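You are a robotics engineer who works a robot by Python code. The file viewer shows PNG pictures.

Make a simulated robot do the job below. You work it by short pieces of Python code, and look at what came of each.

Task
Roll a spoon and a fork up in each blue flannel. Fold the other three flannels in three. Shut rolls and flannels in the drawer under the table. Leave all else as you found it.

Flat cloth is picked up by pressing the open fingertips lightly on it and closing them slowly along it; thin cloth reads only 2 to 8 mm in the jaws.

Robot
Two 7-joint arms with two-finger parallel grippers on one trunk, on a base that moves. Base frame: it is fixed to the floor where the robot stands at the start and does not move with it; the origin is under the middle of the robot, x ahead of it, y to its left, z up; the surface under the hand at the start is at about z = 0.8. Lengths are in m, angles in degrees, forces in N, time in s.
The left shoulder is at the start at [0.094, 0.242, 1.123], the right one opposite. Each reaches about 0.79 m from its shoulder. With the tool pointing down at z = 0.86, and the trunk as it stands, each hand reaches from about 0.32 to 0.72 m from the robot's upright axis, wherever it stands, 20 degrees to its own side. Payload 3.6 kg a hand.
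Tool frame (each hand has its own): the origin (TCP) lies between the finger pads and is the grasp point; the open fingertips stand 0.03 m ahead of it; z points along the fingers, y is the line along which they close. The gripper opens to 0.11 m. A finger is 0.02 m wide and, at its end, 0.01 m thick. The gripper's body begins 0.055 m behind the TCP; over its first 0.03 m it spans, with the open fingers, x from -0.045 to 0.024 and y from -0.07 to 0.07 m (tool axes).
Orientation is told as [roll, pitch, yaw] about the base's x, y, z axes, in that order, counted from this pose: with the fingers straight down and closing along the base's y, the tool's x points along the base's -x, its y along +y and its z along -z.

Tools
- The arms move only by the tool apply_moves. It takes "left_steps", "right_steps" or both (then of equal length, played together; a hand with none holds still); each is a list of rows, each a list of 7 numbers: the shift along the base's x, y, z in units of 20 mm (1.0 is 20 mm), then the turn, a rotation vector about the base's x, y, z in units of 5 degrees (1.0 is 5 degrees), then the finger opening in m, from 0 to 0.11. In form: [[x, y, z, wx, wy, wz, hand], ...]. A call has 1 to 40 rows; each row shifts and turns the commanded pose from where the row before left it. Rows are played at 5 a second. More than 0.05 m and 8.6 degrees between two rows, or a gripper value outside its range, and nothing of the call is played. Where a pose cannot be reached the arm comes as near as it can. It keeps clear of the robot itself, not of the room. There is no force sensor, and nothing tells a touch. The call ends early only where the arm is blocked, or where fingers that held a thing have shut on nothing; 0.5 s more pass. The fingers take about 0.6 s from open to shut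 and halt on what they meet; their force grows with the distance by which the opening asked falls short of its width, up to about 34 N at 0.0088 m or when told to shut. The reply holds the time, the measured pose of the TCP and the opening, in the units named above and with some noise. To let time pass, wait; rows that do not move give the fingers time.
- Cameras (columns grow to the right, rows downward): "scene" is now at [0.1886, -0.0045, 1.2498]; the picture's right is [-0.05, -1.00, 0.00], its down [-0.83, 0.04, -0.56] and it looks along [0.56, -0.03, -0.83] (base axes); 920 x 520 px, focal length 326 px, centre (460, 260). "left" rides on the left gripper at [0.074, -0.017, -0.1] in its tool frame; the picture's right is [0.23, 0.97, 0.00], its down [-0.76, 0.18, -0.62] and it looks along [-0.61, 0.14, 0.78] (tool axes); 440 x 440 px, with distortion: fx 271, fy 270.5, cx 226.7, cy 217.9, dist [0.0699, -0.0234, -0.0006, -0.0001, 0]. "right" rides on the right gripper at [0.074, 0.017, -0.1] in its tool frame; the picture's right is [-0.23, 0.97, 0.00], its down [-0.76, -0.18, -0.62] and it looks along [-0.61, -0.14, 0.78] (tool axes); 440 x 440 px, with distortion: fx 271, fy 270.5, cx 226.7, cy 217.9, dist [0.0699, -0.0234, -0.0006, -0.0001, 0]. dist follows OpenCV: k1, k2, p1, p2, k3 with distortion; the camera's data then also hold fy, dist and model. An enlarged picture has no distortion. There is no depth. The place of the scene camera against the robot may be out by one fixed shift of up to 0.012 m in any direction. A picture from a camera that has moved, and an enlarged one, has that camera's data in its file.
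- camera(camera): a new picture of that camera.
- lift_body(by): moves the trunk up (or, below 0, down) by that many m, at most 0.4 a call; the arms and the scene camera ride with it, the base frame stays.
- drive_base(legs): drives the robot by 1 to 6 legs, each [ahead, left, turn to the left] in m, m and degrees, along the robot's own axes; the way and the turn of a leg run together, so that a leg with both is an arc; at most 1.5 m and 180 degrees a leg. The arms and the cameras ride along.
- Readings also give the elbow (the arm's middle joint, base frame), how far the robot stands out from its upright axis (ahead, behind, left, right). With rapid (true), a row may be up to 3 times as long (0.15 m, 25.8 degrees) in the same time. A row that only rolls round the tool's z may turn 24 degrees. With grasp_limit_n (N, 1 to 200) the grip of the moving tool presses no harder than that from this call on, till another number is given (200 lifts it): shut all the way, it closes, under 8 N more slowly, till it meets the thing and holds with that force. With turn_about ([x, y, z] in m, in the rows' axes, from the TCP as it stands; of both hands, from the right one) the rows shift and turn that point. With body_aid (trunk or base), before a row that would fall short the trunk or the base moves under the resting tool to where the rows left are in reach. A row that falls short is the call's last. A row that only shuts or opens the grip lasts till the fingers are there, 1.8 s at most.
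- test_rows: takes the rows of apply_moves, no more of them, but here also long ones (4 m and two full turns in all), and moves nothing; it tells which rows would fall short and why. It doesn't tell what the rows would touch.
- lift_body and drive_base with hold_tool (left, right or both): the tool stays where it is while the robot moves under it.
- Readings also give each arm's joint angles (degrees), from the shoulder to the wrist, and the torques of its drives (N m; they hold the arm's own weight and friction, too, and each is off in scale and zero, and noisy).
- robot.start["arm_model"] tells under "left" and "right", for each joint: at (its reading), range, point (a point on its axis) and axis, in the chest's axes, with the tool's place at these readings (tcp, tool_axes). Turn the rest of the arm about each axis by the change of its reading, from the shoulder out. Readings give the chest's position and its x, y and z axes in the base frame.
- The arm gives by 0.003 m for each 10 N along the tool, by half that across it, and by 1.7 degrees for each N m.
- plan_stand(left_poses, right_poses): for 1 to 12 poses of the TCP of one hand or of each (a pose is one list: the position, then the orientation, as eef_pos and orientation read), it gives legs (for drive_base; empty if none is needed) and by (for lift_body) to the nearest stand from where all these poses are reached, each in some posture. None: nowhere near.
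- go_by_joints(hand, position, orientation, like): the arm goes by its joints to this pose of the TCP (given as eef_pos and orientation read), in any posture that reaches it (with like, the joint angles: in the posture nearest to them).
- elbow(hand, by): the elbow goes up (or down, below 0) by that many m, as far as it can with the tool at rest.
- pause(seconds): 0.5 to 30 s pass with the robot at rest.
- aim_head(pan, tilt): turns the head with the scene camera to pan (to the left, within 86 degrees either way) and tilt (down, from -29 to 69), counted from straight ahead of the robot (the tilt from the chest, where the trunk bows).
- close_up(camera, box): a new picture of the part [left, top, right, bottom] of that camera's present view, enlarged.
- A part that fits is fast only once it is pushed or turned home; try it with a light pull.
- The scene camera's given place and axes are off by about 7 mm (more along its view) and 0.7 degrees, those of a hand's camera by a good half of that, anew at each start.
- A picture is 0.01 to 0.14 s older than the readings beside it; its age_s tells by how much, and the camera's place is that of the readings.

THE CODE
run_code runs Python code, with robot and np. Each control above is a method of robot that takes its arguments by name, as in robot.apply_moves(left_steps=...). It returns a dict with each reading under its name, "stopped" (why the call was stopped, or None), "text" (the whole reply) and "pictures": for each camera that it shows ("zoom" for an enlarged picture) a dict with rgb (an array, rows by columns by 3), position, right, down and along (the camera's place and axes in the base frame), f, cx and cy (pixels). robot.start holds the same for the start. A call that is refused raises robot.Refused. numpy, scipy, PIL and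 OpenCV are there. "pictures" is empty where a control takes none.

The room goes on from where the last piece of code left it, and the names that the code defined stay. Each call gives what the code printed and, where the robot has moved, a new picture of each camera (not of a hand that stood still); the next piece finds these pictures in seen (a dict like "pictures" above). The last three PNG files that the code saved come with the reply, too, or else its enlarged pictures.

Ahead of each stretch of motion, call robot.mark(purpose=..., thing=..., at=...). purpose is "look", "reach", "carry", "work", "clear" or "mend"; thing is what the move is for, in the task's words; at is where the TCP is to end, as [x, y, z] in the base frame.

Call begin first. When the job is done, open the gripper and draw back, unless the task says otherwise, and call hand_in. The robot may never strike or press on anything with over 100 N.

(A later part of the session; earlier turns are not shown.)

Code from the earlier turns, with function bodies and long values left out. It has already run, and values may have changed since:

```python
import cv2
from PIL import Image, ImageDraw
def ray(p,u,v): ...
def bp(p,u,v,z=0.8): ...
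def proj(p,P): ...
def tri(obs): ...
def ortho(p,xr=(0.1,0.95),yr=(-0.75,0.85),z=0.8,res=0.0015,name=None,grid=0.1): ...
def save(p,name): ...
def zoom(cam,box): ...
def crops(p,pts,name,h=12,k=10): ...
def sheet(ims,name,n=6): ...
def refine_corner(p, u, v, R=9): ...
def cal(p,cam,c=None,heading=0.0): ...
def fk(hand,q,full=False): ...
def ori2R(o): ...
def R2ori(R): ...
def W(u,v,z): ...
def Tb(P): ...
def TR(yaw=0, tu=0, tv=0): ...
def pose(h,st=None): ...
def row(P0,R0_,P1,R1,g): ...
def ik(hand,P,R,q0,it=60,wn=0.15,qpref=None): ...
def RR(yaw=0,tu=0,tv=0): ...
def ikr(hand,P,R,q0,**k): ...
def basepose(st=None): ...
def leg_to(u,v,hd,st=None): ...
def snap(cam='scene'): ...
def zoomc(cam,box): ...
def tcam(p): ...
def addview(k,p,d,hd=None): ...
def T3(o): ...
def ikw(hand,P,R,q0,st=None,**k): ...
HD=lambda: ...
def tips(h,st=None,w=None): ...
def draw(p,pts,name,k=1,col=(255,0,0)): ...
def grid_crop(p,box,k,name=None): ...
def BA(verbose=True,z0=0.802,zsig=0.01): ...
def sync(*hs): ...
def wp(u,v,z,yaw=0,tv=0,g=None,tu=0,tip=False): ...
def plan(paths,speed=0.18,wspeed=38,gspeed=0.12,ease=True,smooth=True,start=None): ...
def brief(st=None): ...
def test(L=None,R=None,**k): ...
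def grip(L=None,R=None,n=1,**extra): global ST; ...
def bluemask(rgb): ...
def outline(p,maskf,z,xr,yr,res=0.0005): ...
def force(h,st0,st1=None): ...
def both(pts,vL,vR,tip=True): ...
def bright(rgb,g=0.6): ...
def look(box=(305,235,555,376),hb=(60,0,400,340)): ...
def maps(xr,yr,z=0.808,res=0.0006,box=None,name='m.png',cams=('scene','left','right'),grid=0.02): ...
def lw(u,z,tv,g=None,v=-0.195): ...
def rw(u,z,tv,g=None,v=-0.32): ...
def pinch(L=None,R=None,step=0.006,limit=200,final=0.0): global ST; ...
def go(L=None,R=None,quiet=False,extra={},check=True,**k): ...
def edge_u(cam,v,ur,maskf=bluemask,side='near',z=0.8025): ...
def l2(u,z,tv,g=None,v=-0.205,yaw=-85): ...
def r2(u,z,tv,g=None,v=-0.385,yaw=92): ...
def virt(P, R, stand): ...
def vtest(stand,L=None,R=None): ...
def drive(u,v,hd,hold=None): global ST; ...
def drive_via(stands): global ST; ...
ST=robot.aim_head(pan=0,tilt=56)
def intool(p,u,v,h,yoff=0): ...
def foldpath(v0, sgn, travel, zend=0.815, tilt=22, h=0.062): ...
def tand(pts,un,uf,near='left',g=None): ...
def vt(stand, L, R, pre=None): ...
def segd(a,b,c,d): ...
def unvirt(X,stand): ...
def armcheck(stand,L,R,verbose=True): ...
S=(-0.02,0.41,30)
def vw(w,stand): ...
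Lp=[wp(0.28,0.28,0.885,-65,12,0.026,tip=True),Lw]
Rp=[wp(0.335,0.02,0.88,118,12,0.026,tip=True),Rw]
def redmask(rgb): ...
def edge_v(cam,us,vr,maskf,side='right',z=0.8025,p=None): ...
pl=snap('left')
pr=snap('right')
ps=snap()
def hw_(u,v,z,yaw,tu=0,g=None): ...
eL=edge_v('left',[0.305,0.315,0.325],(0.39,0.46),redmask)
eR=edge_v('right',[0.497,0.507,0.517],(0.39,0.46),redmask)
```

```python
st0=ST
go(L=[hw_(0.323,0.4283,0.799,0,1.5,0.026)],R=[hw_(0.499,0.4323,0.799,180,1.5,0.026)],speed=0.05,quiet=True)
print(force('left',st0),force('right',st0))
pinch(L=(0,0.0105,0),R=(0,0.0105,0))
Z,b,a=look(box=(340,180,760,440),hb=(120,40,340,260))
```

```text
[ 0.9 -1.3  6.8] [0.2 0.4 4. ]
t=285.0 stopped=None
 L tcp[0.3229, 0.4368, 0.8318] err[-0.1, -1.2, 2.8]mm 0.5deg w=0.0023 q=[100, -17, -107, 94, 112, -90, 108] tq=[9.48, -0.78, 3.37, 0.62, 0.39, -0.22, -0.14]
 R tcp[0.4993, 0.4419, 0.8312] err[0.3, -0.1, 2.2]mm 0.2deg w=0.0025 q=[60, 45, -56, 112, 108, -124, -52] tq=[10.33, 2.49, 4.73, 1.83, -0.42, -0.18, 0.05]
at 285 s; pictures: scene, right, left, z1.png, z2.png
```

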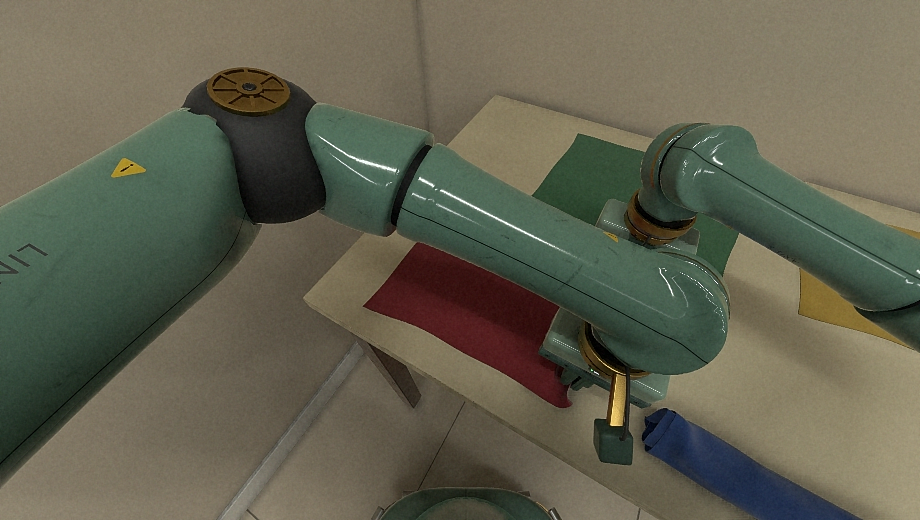

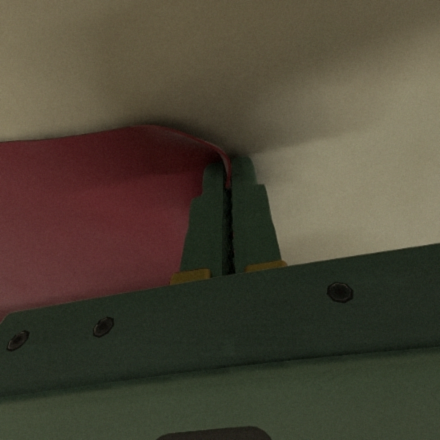

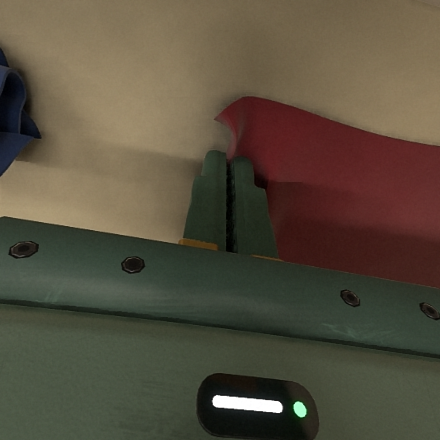

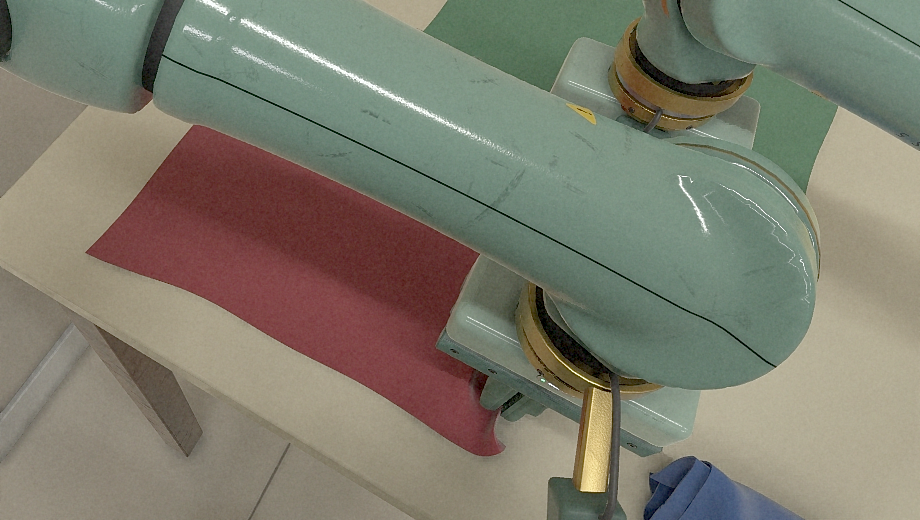

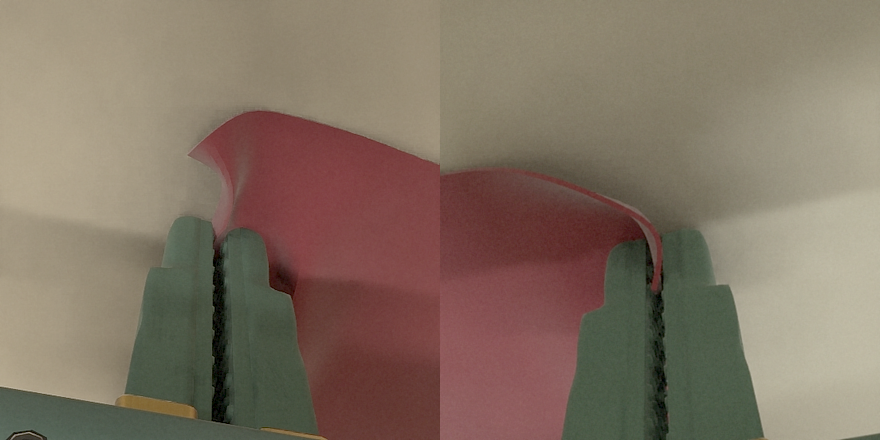

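```python
print(np.round(Tb(bp(Z,86,252,0.8025)),4))
robot.mark(purpose='work',thing='red flannel',at=W(0.41,0.615,0.843).tolist())
L=[hw_(0.322,v,z,0,tu) for v,z,tu in foldpath(0.438,1,0.164,zend=0.817)]
R=[hw_(0.498,v,z,180,tu) for v,z,tu in foldpath(0.442,1,0.164,zend=0.817)]
go(L=L,R=R,speed=0.1)
print(ST['stands out'],np.round(Tb(ST['left_elbow']),3))
Z,b,a=look(box=(300,160,680,420))
```

```text
[0.279 0.746 0.802]
t=288.1 stopped=None
 L tcp[0.3225, 0.6146, 0.8445] err[0.5, 1.3, -0.3]mm 0.4deg w=0.0023 q=[88, 27, -93, 110, 111, -80, 74] tq=[12.54, -0.7, 6.1, 2.79, 0.8, 0.04, -0.12]
 R tcp[0.4979, 0.6183, 0.8448] err[-0.1, 1.1, -0.0]mm 0.4deg w=0.0025 q=[86, 2, -81, 56, 125, -142, -42] tq=[16.46, 0.25, 4.78, 1.42, -0.93, -0.66, 0.05]
[0.66, 0.3, 0.42, 0.3] [0.13  0.901 1.05 ]
at 288 s; pictures: scene, right, left, z1.png, z2.png
```

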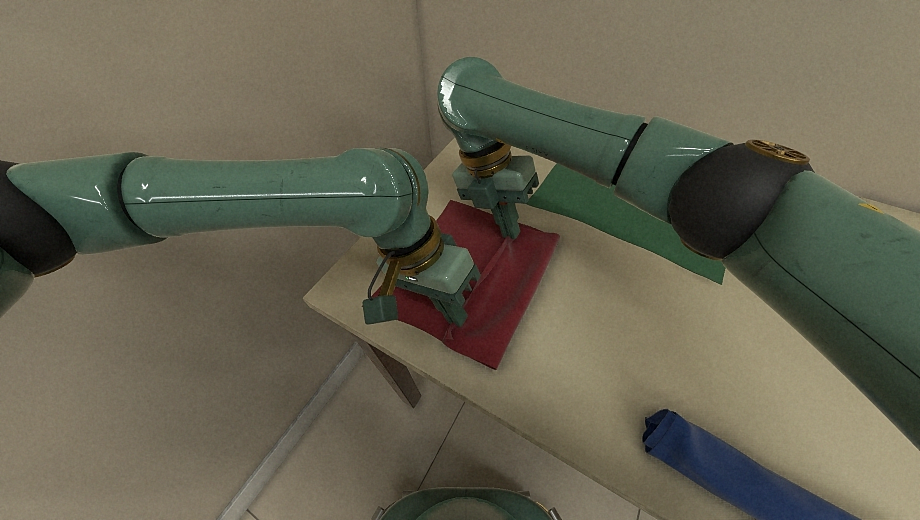

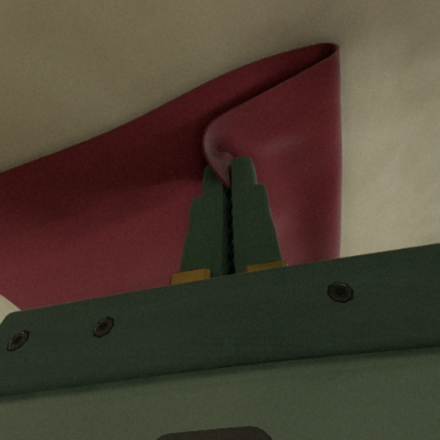

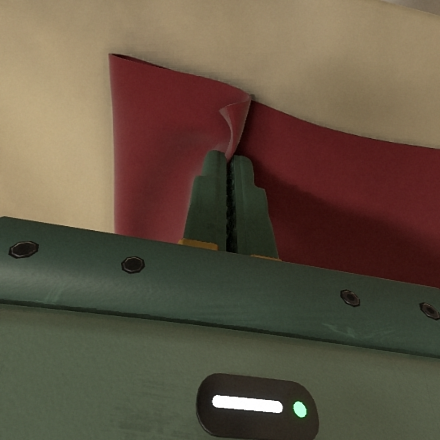

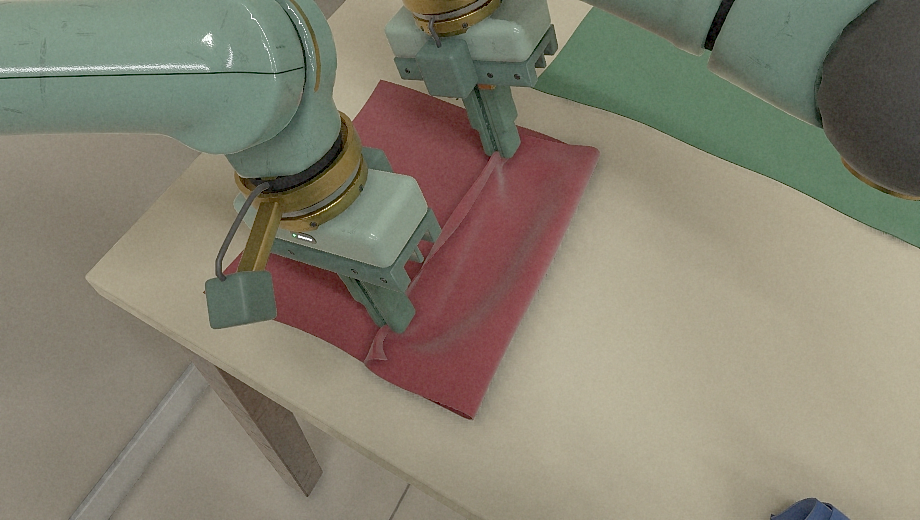

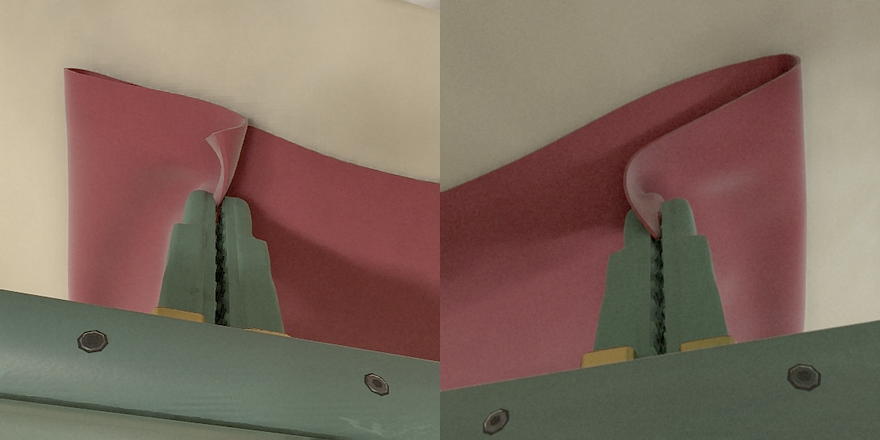

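```python
print([np.round(Tb(bp(Z,*uv,z)),4)[:2] for uv,z in(((473,418),0.804),((598,150),0.806),((381,80),0.8025),((366,364),0.805))])
maps((0.25,0.56),(0.48,0.78),z=0.804,res=0.0006,cams=('scene',))
```

```text
[array([0.295, 0.534]), array([0.545, 0.542]), array([0.529, 0.745]), array([0.291, 0.614])]
at 288 s; pictures: m.png
```

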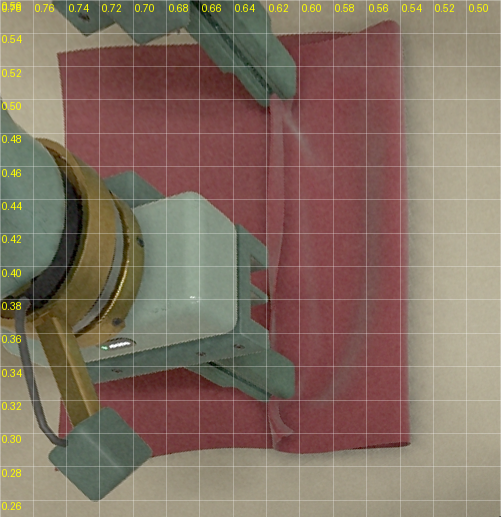

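```python
robot.mark(purpose='clear',thing='red flannel',at=W(0.41,0.65,0.843).tolist())
grip(L=0.018,R=0.018)
go(L=[hw_(0.322,0.622,0.812,0,-14,0.02),hw_(0.322,0.648,0.812,0,-8,0.02)],R=[hw_(0.498,0.626,0.812,180,-14,0.02),hw_(0.498,0.652,0.812,180,-8,0.02)],speed=0.06,quiet=True)
robot.mark(purpose='reach',thing='red flannel',at=W(0.40,0.728,0.83).tolist())
go(L=[hw_(0.319,0.685,0.83,0,-4,0.026),hw_(0.315,0.727,0.822,0,-1.5,0.026)],R=[hw_(0.492,0.689,0.83,180,-4,0.026),hw_(0.486,0.731,0.822,180,-1.5,0.026)],speed=0.12)
print(ST['stands out'],np.round(Tb(ST['left_elbow']),3))
eL=edge_v('left',[0.29,0.30,0.315],(0.70,0.78),redmask,'left');eR=edge_v('right',[0.486,0.50,0.51],(0.70,0.78),redmask,'left');print(eL,eR)
Z,b,a=look(box=(300,160,680,420))
```

```text
t=288.8 stopped=None
 L tcp[0.3211, 0.6135, 0.844] err[-0.9, 0.2, -0.8]mm 0.2deg w=0.0184 q=[88, 27, -93, 110, 111, -80, 74] tq=[13.98, -1.37, 7.02, 1.43, 0.31, 0.16, -0.16]
 R tcp[0.4989, 0.6178, 0.8453] err[0.9, 0.5, 0.5]mm 0.1deg w=0.0184 q=[86, 2, -81, 56, 125, -141, -42] tq=[16.5, -0.99, 5.08, 2.05, -0.03, -0.2, 0.09]
t=291.7 stopped=None
 L tcp[0.3146, 0.7273, 0.8516] err[-0.4, -0.5, -0.4]mm 0.2deg w=0.0244 q=[97, 34, -100, 111, 111, -94, 77] tq=[13.92, -0.9, 6.73, 1.01, 0.01, -0.11, -0.11]
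 R tcp[0.4869, 0.7325, 0.8528] err[0.9, 0.8, 0.8]mm 0.4deg w=0.0246 q=[86, -13, -68, 36, 97, -114, -68] tq=[15.4, -2.18, 3.24, 3.12, -0.15, 0.06, 0.08]
[0.68, 0.3, 0.46, 0.3] [0.107 0.926 1.097]
[0.7392, 0.7383, 0.7374] [0.738, 0.7392, 0.7404]
at 292 s; pictures: scene, right, left, z1.png, z2.png
```

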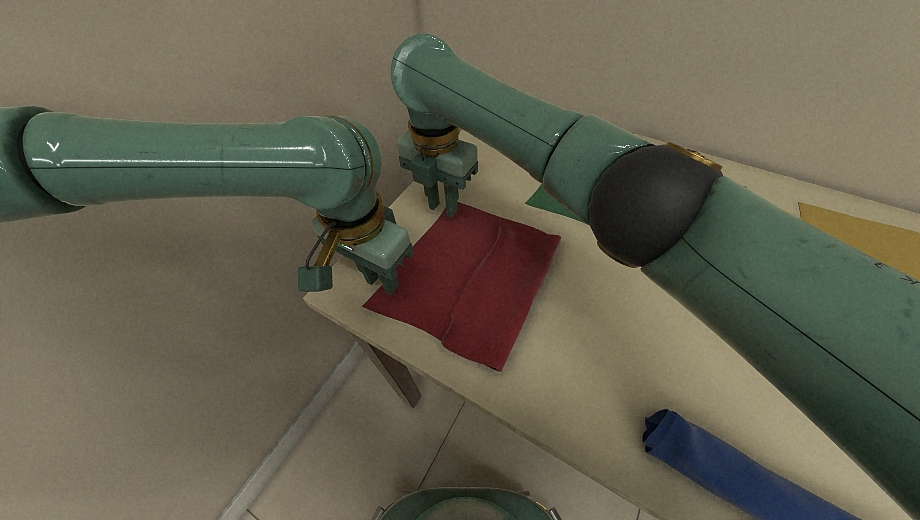

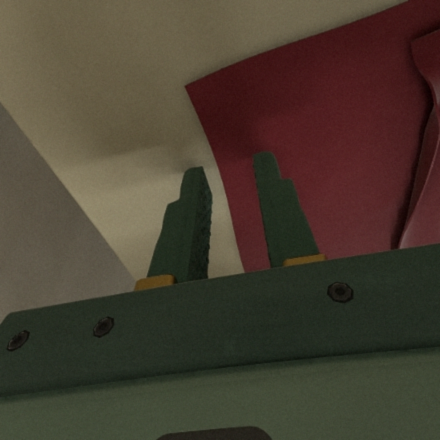

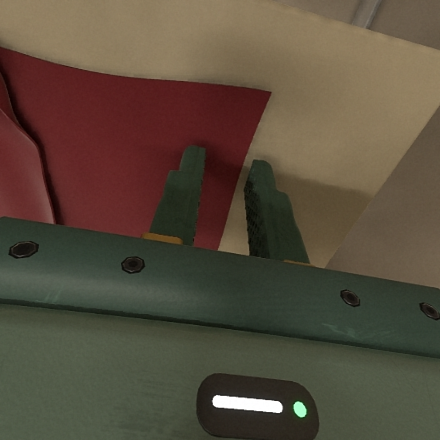

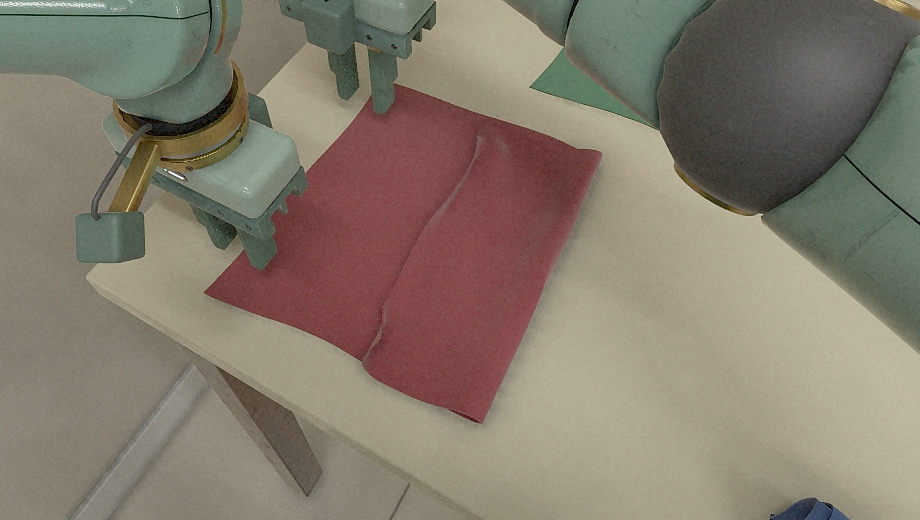

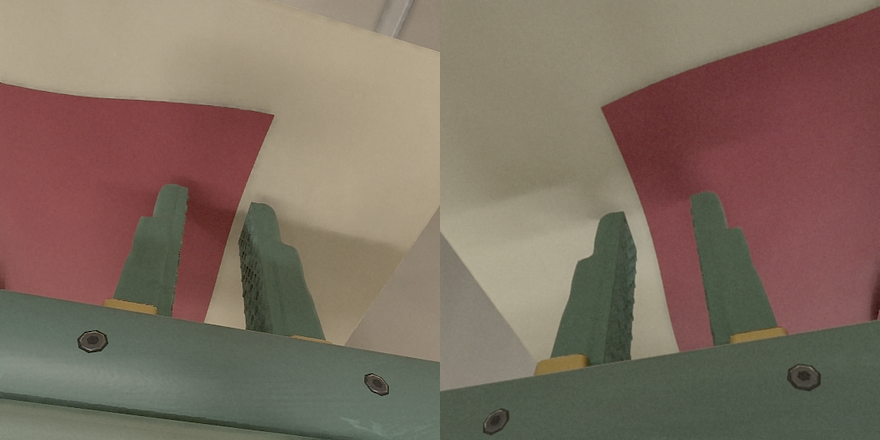

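```python
maps((0.25,0.56),(0.48,0.78),z=0.805,res=0.0006,cams=('scene',))
Zc=zoomc('scene',(410,290,530,380));Image.fromarray(bright(Zc['rgb'])).save('z1.png')
Zd=zoomc('scene',(450,200,580,290));Image.fromarray(bright(Zd['rgb'])).save('z2.png')
```

```text
at 292 s; pictures: m.png, z1.png, z2.png
```

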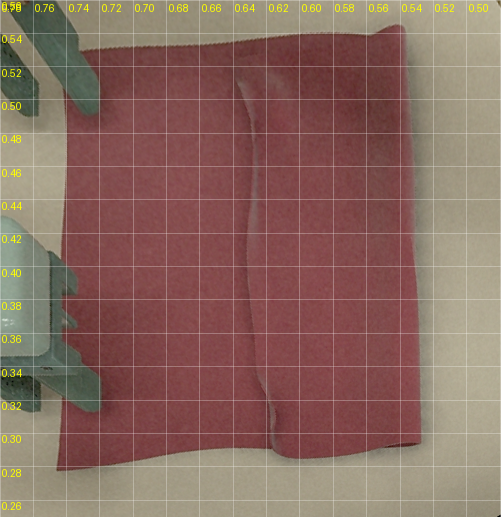

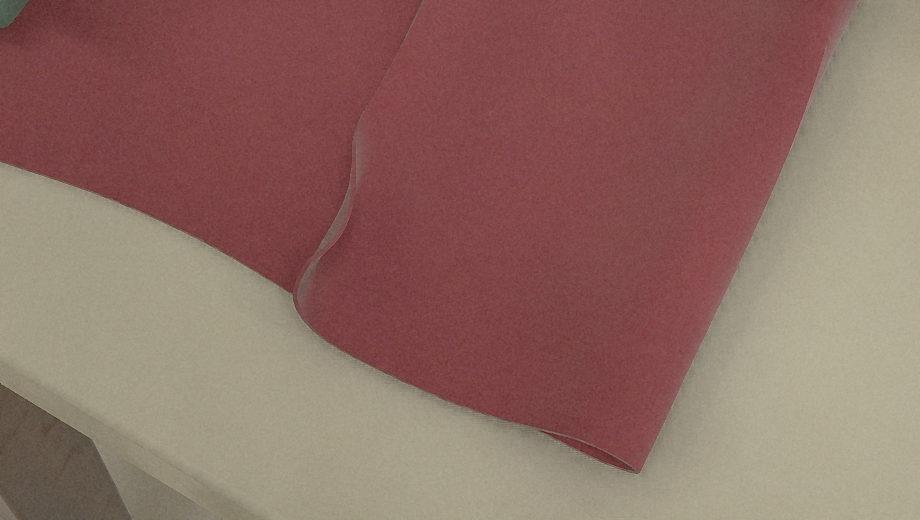

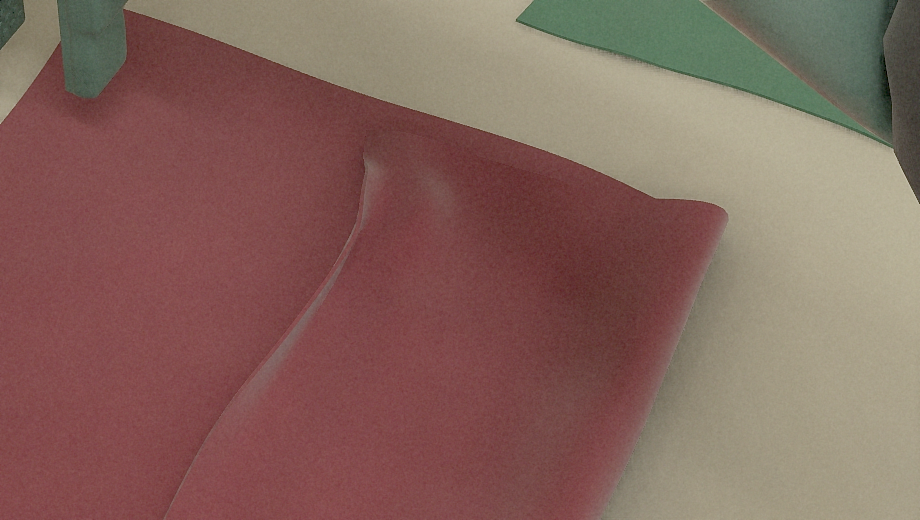

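```python
st0=ST
go(L=[hw_(0.315,0.7268,0.799,0,-1.5,0.026)],R=[hw_(0.485,0.7275,0.799,180,-1.5,0.026)],speed=0.05,quiet=True)
print(force('left',st0),force('right',st0))
pinch(L=(0,-0.0105,0),R=(0,-0.0105,0))
Z,b,a=look(box=(300,160,680,420),hb=(120,40,340,260))
```

```text
[-0.4  2.2  9.6] [1.2 1.1 3.4]
t=293.9 stopped=None
 L tcp[0.3147, 0.7176, 0.8317] err[-0.3, 0.5, 2.7]mm 0.4deg w=0.0023 q=[95, 32, -101, 111, 107, -93, 78] tq=[9.92, -0.79, 4.09, 1.47, 0.52, 0.17, -0.19]
 R tcp[0.4844, 0.7197, 0.8323] err[-0.6, 1.9, 3.3]mm 0.2deg w=0.0064 q=[82, -8, -69, 44, 96, -113, -65] tq=[12.27, -0.65, 2.4, 1.76, -0.38, -0.32, 0.0]
at 294 s; pictures: scene, right, left, z1.png, z2.png
```

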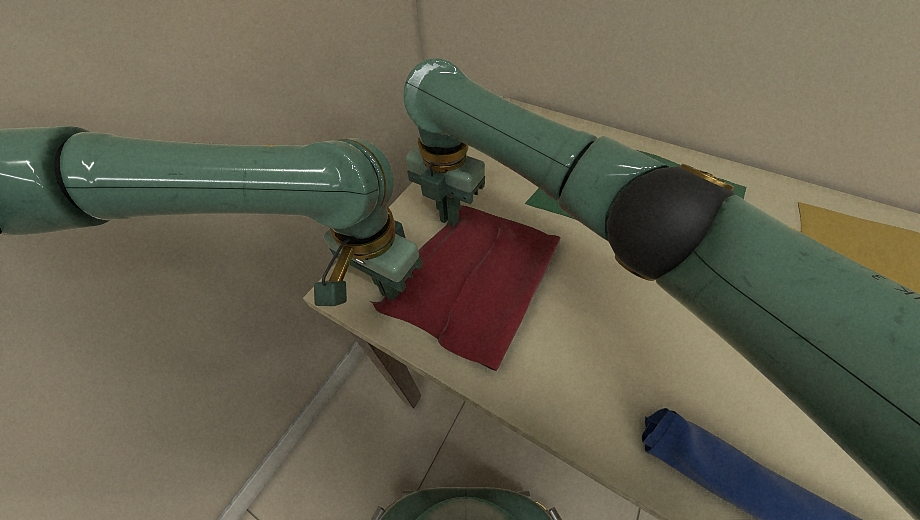

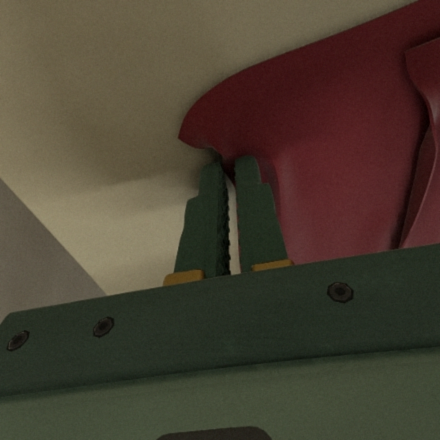

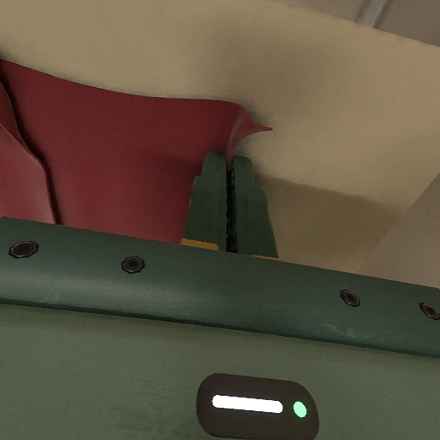

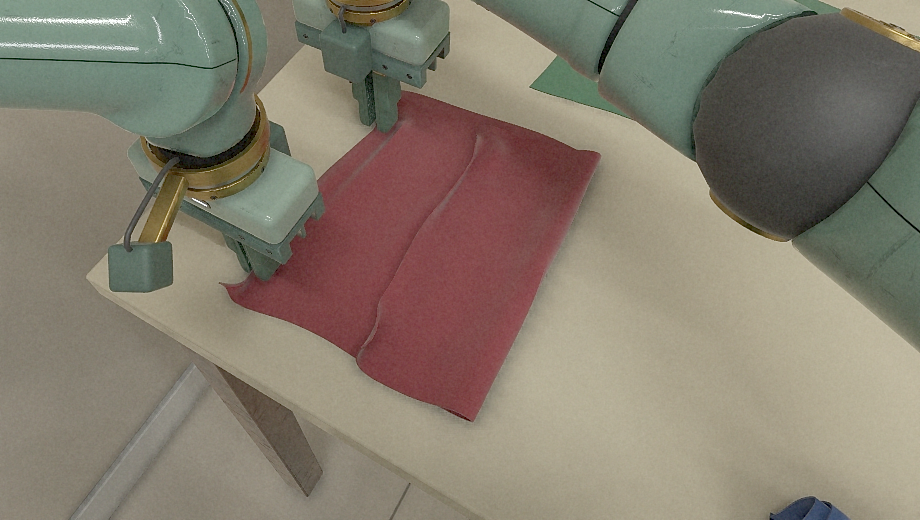

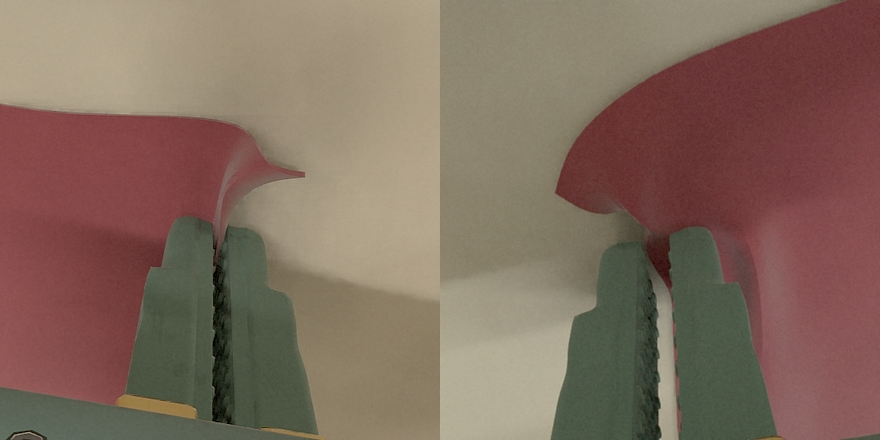

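```python
robot.mark(purpose='work',thing='red flannel',at=W(0.41,0.553,0.85).tolist())
go(L=[hw_(0.3155,0.709,0.826,0,1)],R=[hw_(0.4855,0.710,0.826,180,1)],speed=0.06)
Z,b,a=look(box=(300,160,680,420),hb=(120,40,340,260))
```

```text
t=295.2 stopped=None
 L tcp[0.3157, 0.7087, 0.8559] err[0.2, 0.3, -0.1]mm 0.3deg w=0.0023 q=[99, 30, -101, 112, 111, -96, 83] tq=[13.06, -0.7, 6.51, 0.92, 0.35, -0.17, -0.19]
 R tcp[0.4854, 0.7102, 0.8562] err[-0.1, 0.7, 0.2]mm 0.1deg w=0.0062 q=[82, -3, -68, 54, 100, -117, -59] tq=[16.51, -0.58, 4.92, 2.72, -0.5, -0.36, 0.02]
at 295 s; pictures: scene, right, left, z1.png, z2.png
```

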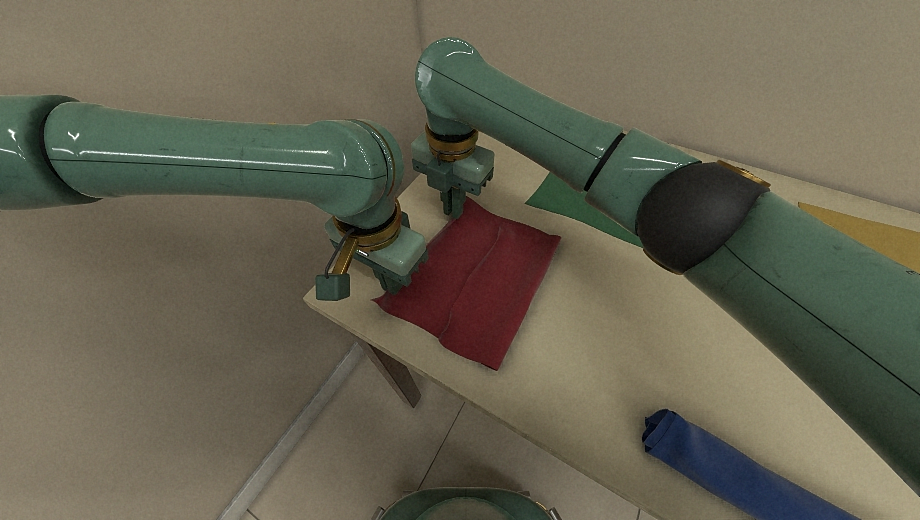

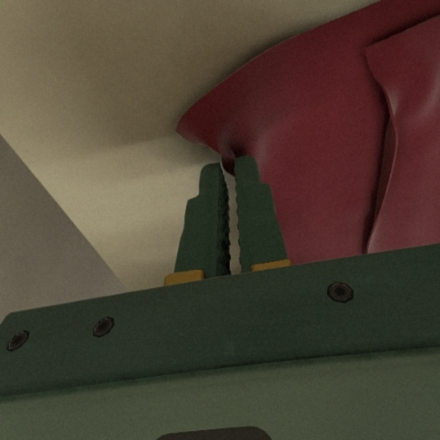

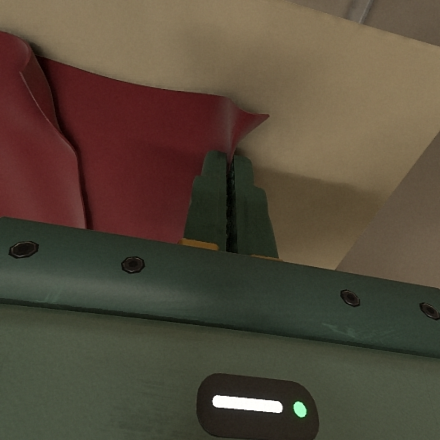

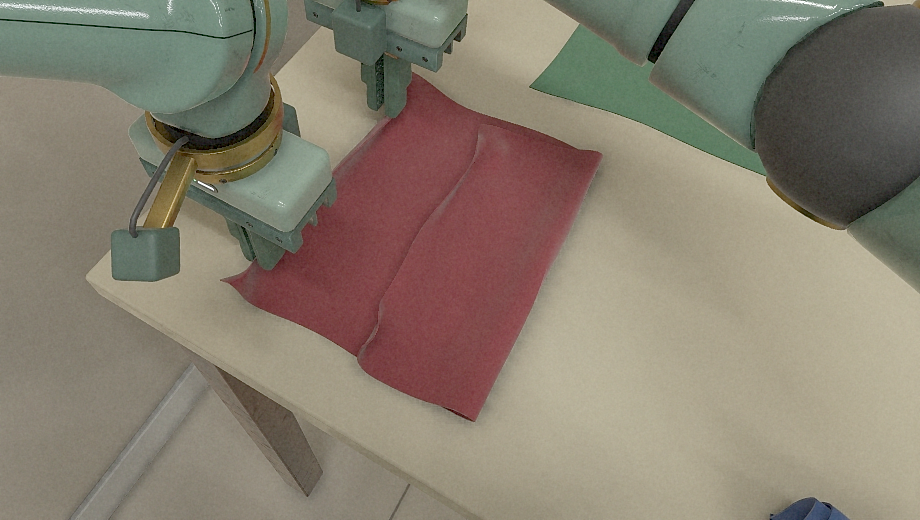

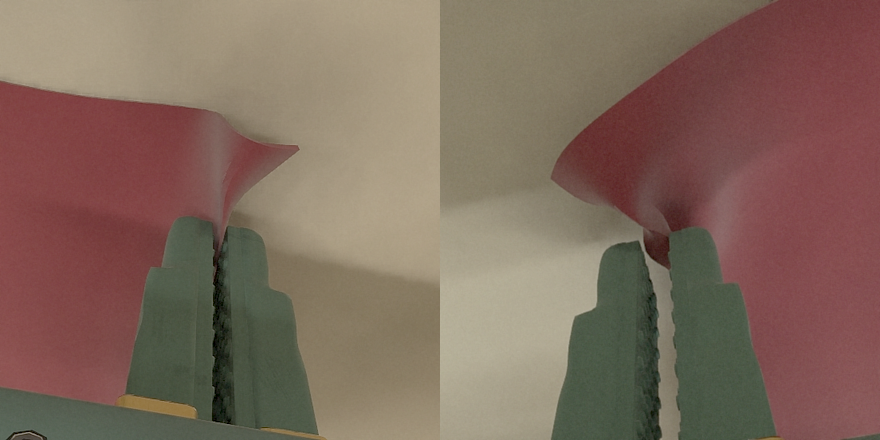

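```python
fp=[(0.25,0.864,7),(0.5,0.872,12),(0.78,0.856,18),(1,0.825,22)]
L=[hw_(0.315+0.010*f,0.717-f*(0.717-0.566),z,0,tu) for f,z,tu in fp]
R=[hw_(0.485+0.010*f,0.718-f*(0.718-0.560),z,180,tu) for f,z,tu in fp]
go(L=L,R=R,speed=0.1)
Z,b,a=look(box=(380,160,680,400))
```

```text
t=297.9 stopped=None
 L tcp[0.3245, 0.5547, 0.8526] err[-0.5, -0.1, -0.2]mm 0.4deg w=0.0023 q=[109, -11, -112, 100, 122, -105, 113] tq=[12.07, 0.79, 6.41, -0.26, -0.01, -0.34, -0.21]
 R tcp[0.4948, 0.5495, 0.853] err[-0.2, 0.7, 0.2]mm 0.2deg w=0.0018 q=[61, 36, -53, 107, 94, -102, -62] tq=[12.63, 1.29, 5.91, 3.04, -0.06, 0.12, 0.07]
at 298 s; pictures: scene, right, left, z1.png, z2.png
```

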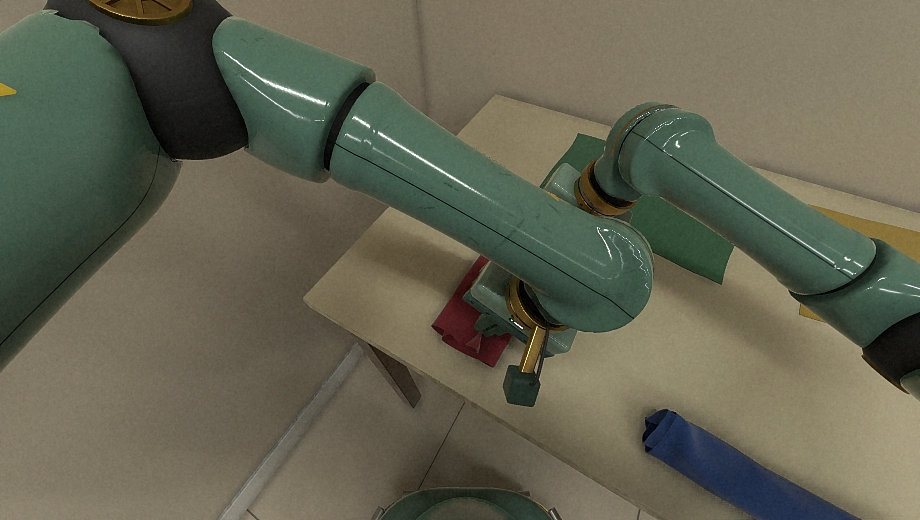

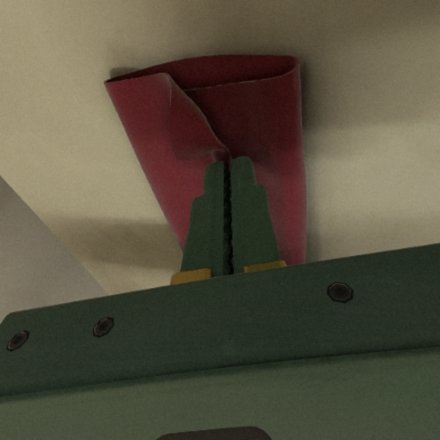

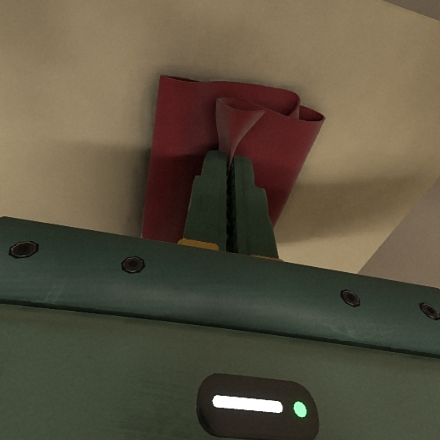

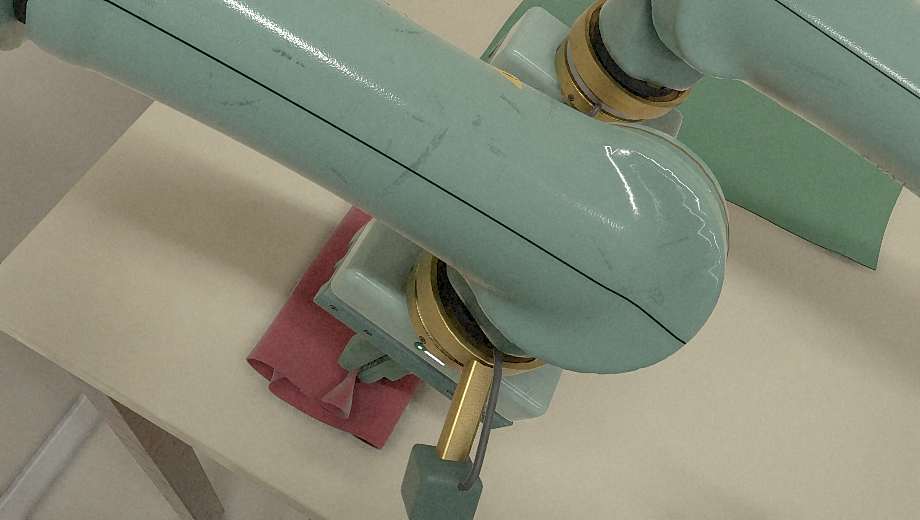

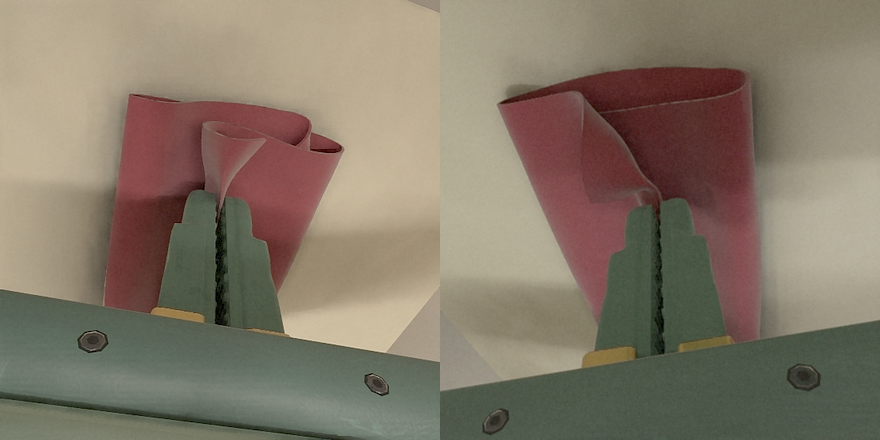

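```python
print('L cam A,B,corner',[np.round(Tb(bp(b,*uv,z)),4)[:2] for uv,z in(((130,95),0.805),((343,150),0.808),((265,140),0.825))])
print('R cam A,B,corner',[np.round(Tb(bp(a,uv[0]-440,uv[1],z)),4)[:2] for uv,z in(((748,72),0.807),((498,103),0.808),((587,197),0.825))])
for tu in(30,38):
    test(L=[hw_(0.325,0.556,0.822,0,tu),hw_(0.325,0.53,0.82,0,tu-12)],R=[hw_(0.495,0.552,0.822,180,tu),hw_(0.50,0.53,0.82,180,tu-12)])
```

```text
L cam A,B,corner [array([0.288, 0.532]), array([0.298, 0.634]), array([0.292, 0.578])]
R cam A,B,corner [array([0.539, 0.525]), array([0.545, 0.631]), array([0.507, 0.59 ])]
4 rows: every row is in reach
5 rows: every row is in reach
at 298 s; pictures: scene
```

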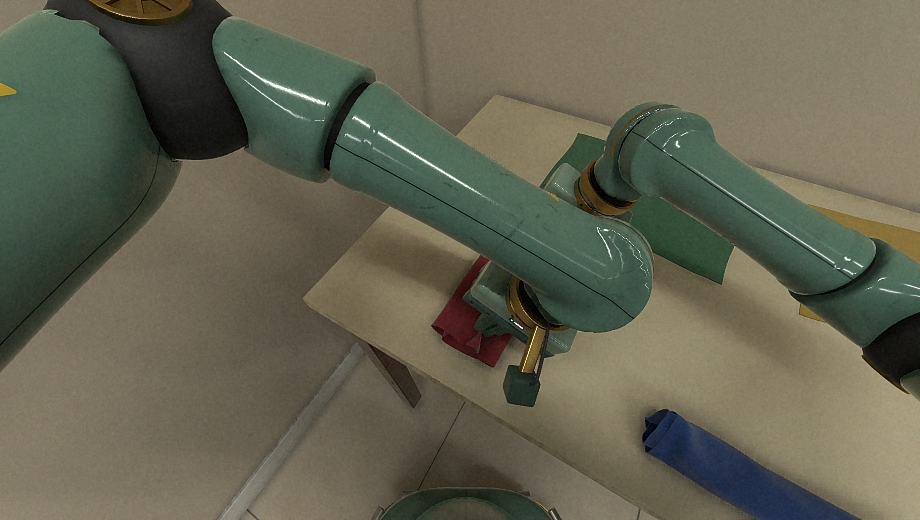

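```python
go(L=[hw_(0.324,0.563,0.826,0,38)],R=[hw_(0.497,0.555,0.828,180,38)],speed=0.05,wspeed=30)
Z,b,a=look(box=(380,160,680,400))
```

```text
t=299.3 stopped=None
 L tcp[0.3235, 0.5446, 0.8499] err[-0.5, 0.1, 0.3]mm 0.3deg w=0.0023 q=[110, -24, -119, 91, 132, -118, 122] tq=[11.04, 1.27, 5.59, -0.53, 0.12, -0.39, -0.18]
 R tcp[0.4972, 0.5373, 0.8521] err[0.2, 0.8, 0.5]mm 0.3deg w=0.0018 q=[47, 42, -42, 113, 87, -83, -78] tq=[10.77, 3.16, 5.85, 3.51, -0.11, 0.3, 0.03]
at 299 s; pictures: scene, right, left, z1.png, z2.png
```

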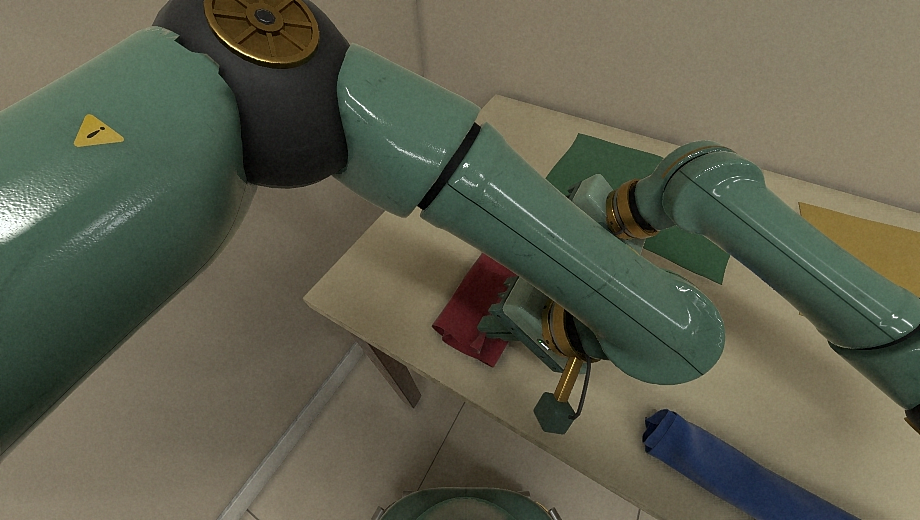

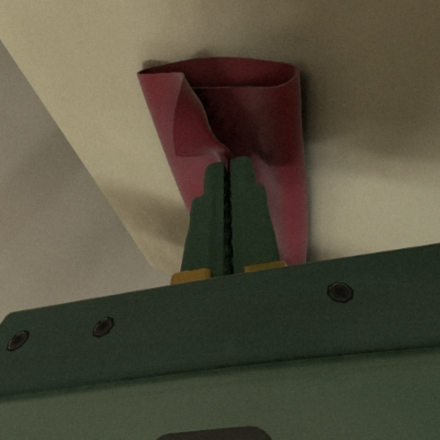

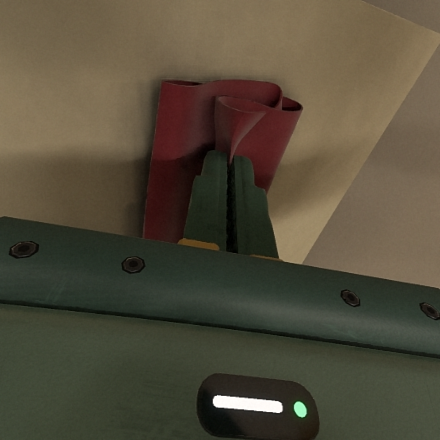

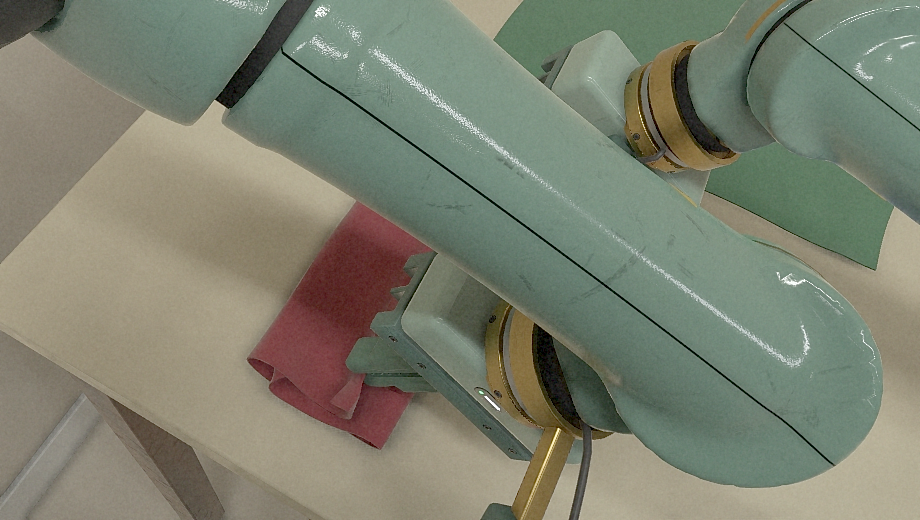

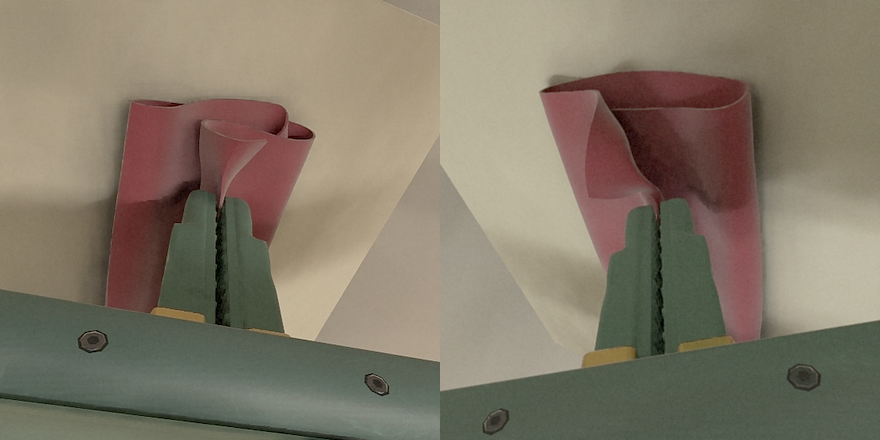

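```python
robot.mark(purpose='clear',thing='red flannel',at=W(0.41,0.52,0.85).tolist())
grip(L=0.02,R=0.02)
Z,b,a=look(box=(380,160,680,400))
```

```text
t=300.7 stopped=None
 L tcp[0.3234, 0.545, 0.8491] err[-0.6, 0.5, -0.5]mm 0.3deg w=0.0202 q=[110, -23, -118, 91, 132, -118, 122] tq=[11.38, 1.24, 5.81, -0.67, -0.12, -0.58, -0.13]
 R tcp[0.4975, 0.5369, 0.8519] err[0.5, 0.3, 0.3]mm 0.3deg w=0.0198 q=[47, 42, -42, 113, 87, -83, -78] tq=[11.13, 3.39, 5.72, 4.24, 0.12, 0.39, 0.05]
at 301 s; pictures: scene, right, left, z1.png, z2.png
```

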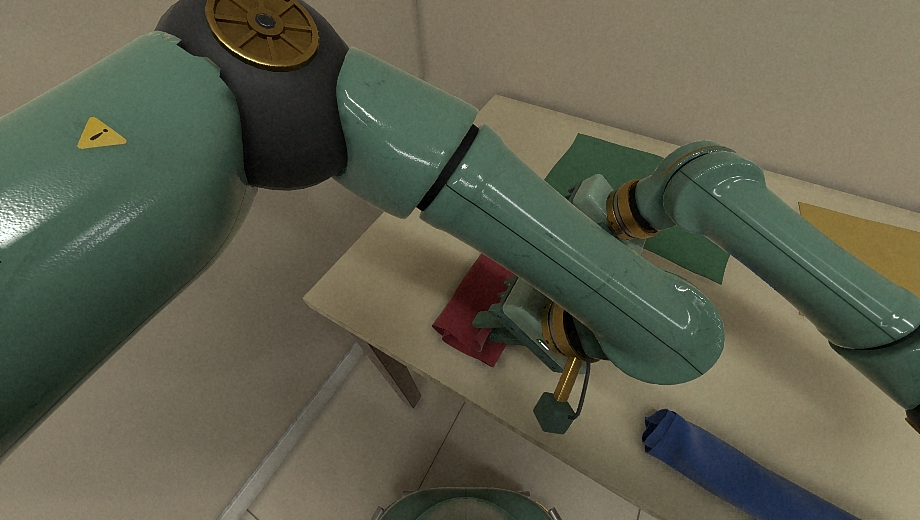

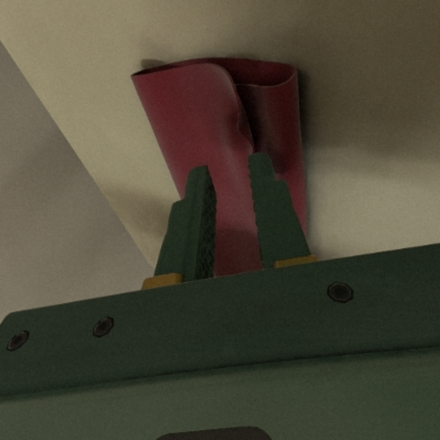

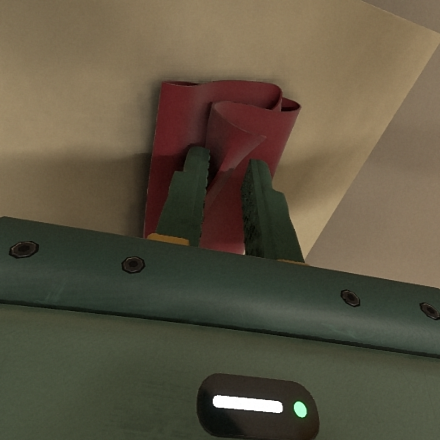

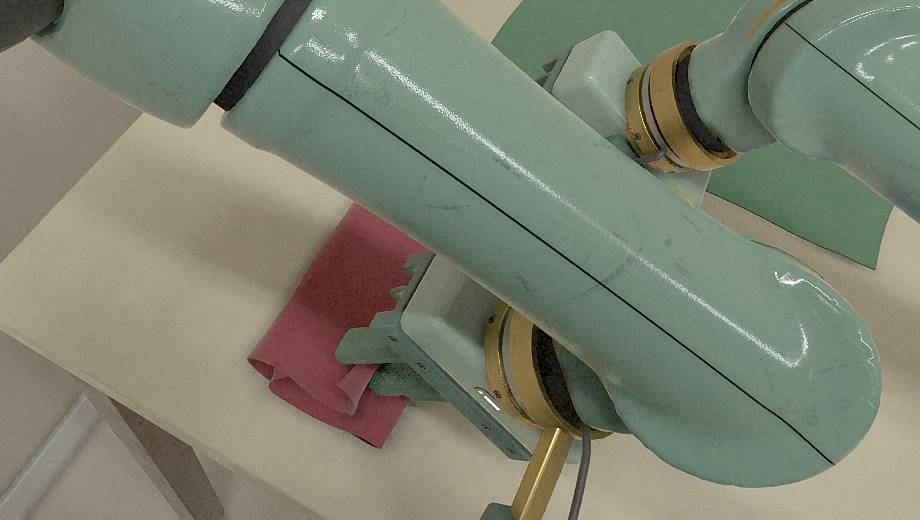

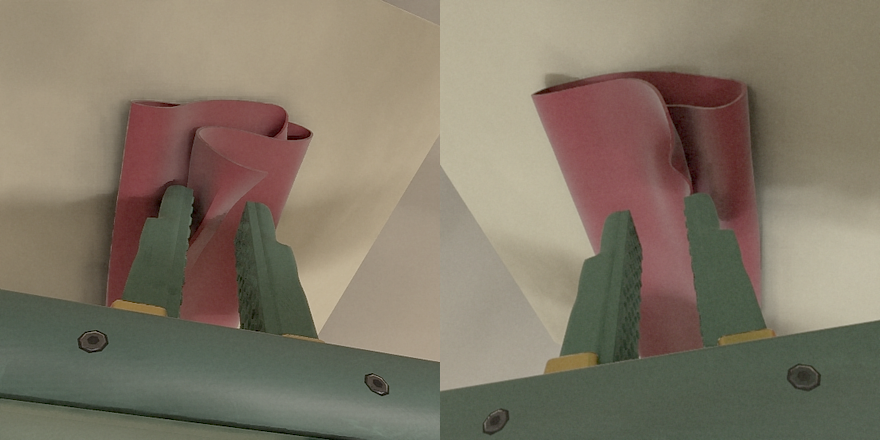

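```python
go(L=[hw_(0.320,0.560,0.821,0,14,0.028),hw_(0.311,0.54,0.819,0,2,0.028),hw_(0.305,0.515,0.821,0,0,0.028),hw_(0.305,0.50,0.85,0,0,0.028)],
   R=[hw_(0.499,0.552,0.823,180,14,0.022),hw_(0.506,0.535,0.821,180,2,0.022),hw_(0.51,0.512,0.822,180,0,0.022),hw_(0.51,0.497,0.85,180,0,0.022)],speed=[0.05,0.05,0.06,0.1],wspeed=35)
Z,b,a=look(box=(380,180,640,400))
```

```text
t=303.1 stopped=None
 L tcp[0.3048, 0.5008, 0.8794] err[-0.2, 0.8, -0.6]mm 0.3deg w=0.0288 q=[98, -2, -97, 108, 116, -103, 113] tq=[12.09, -1.41, 7.07, 0.82, 0.02, -0.08, -0.16]
 R tcp[0.51, 0.4979, 0.8805] err[-0.0, 0.9, 0.5]mm 0.1deg w=0.0228 q=[78, 38, -68, 103, 117, -125, -46] tq=[13.49, 0.39, 6.48, 1.67, 0.02, -0.12, 0.05]
at 303 s; pictures: scene, right, left, z1.png, z2.png
```

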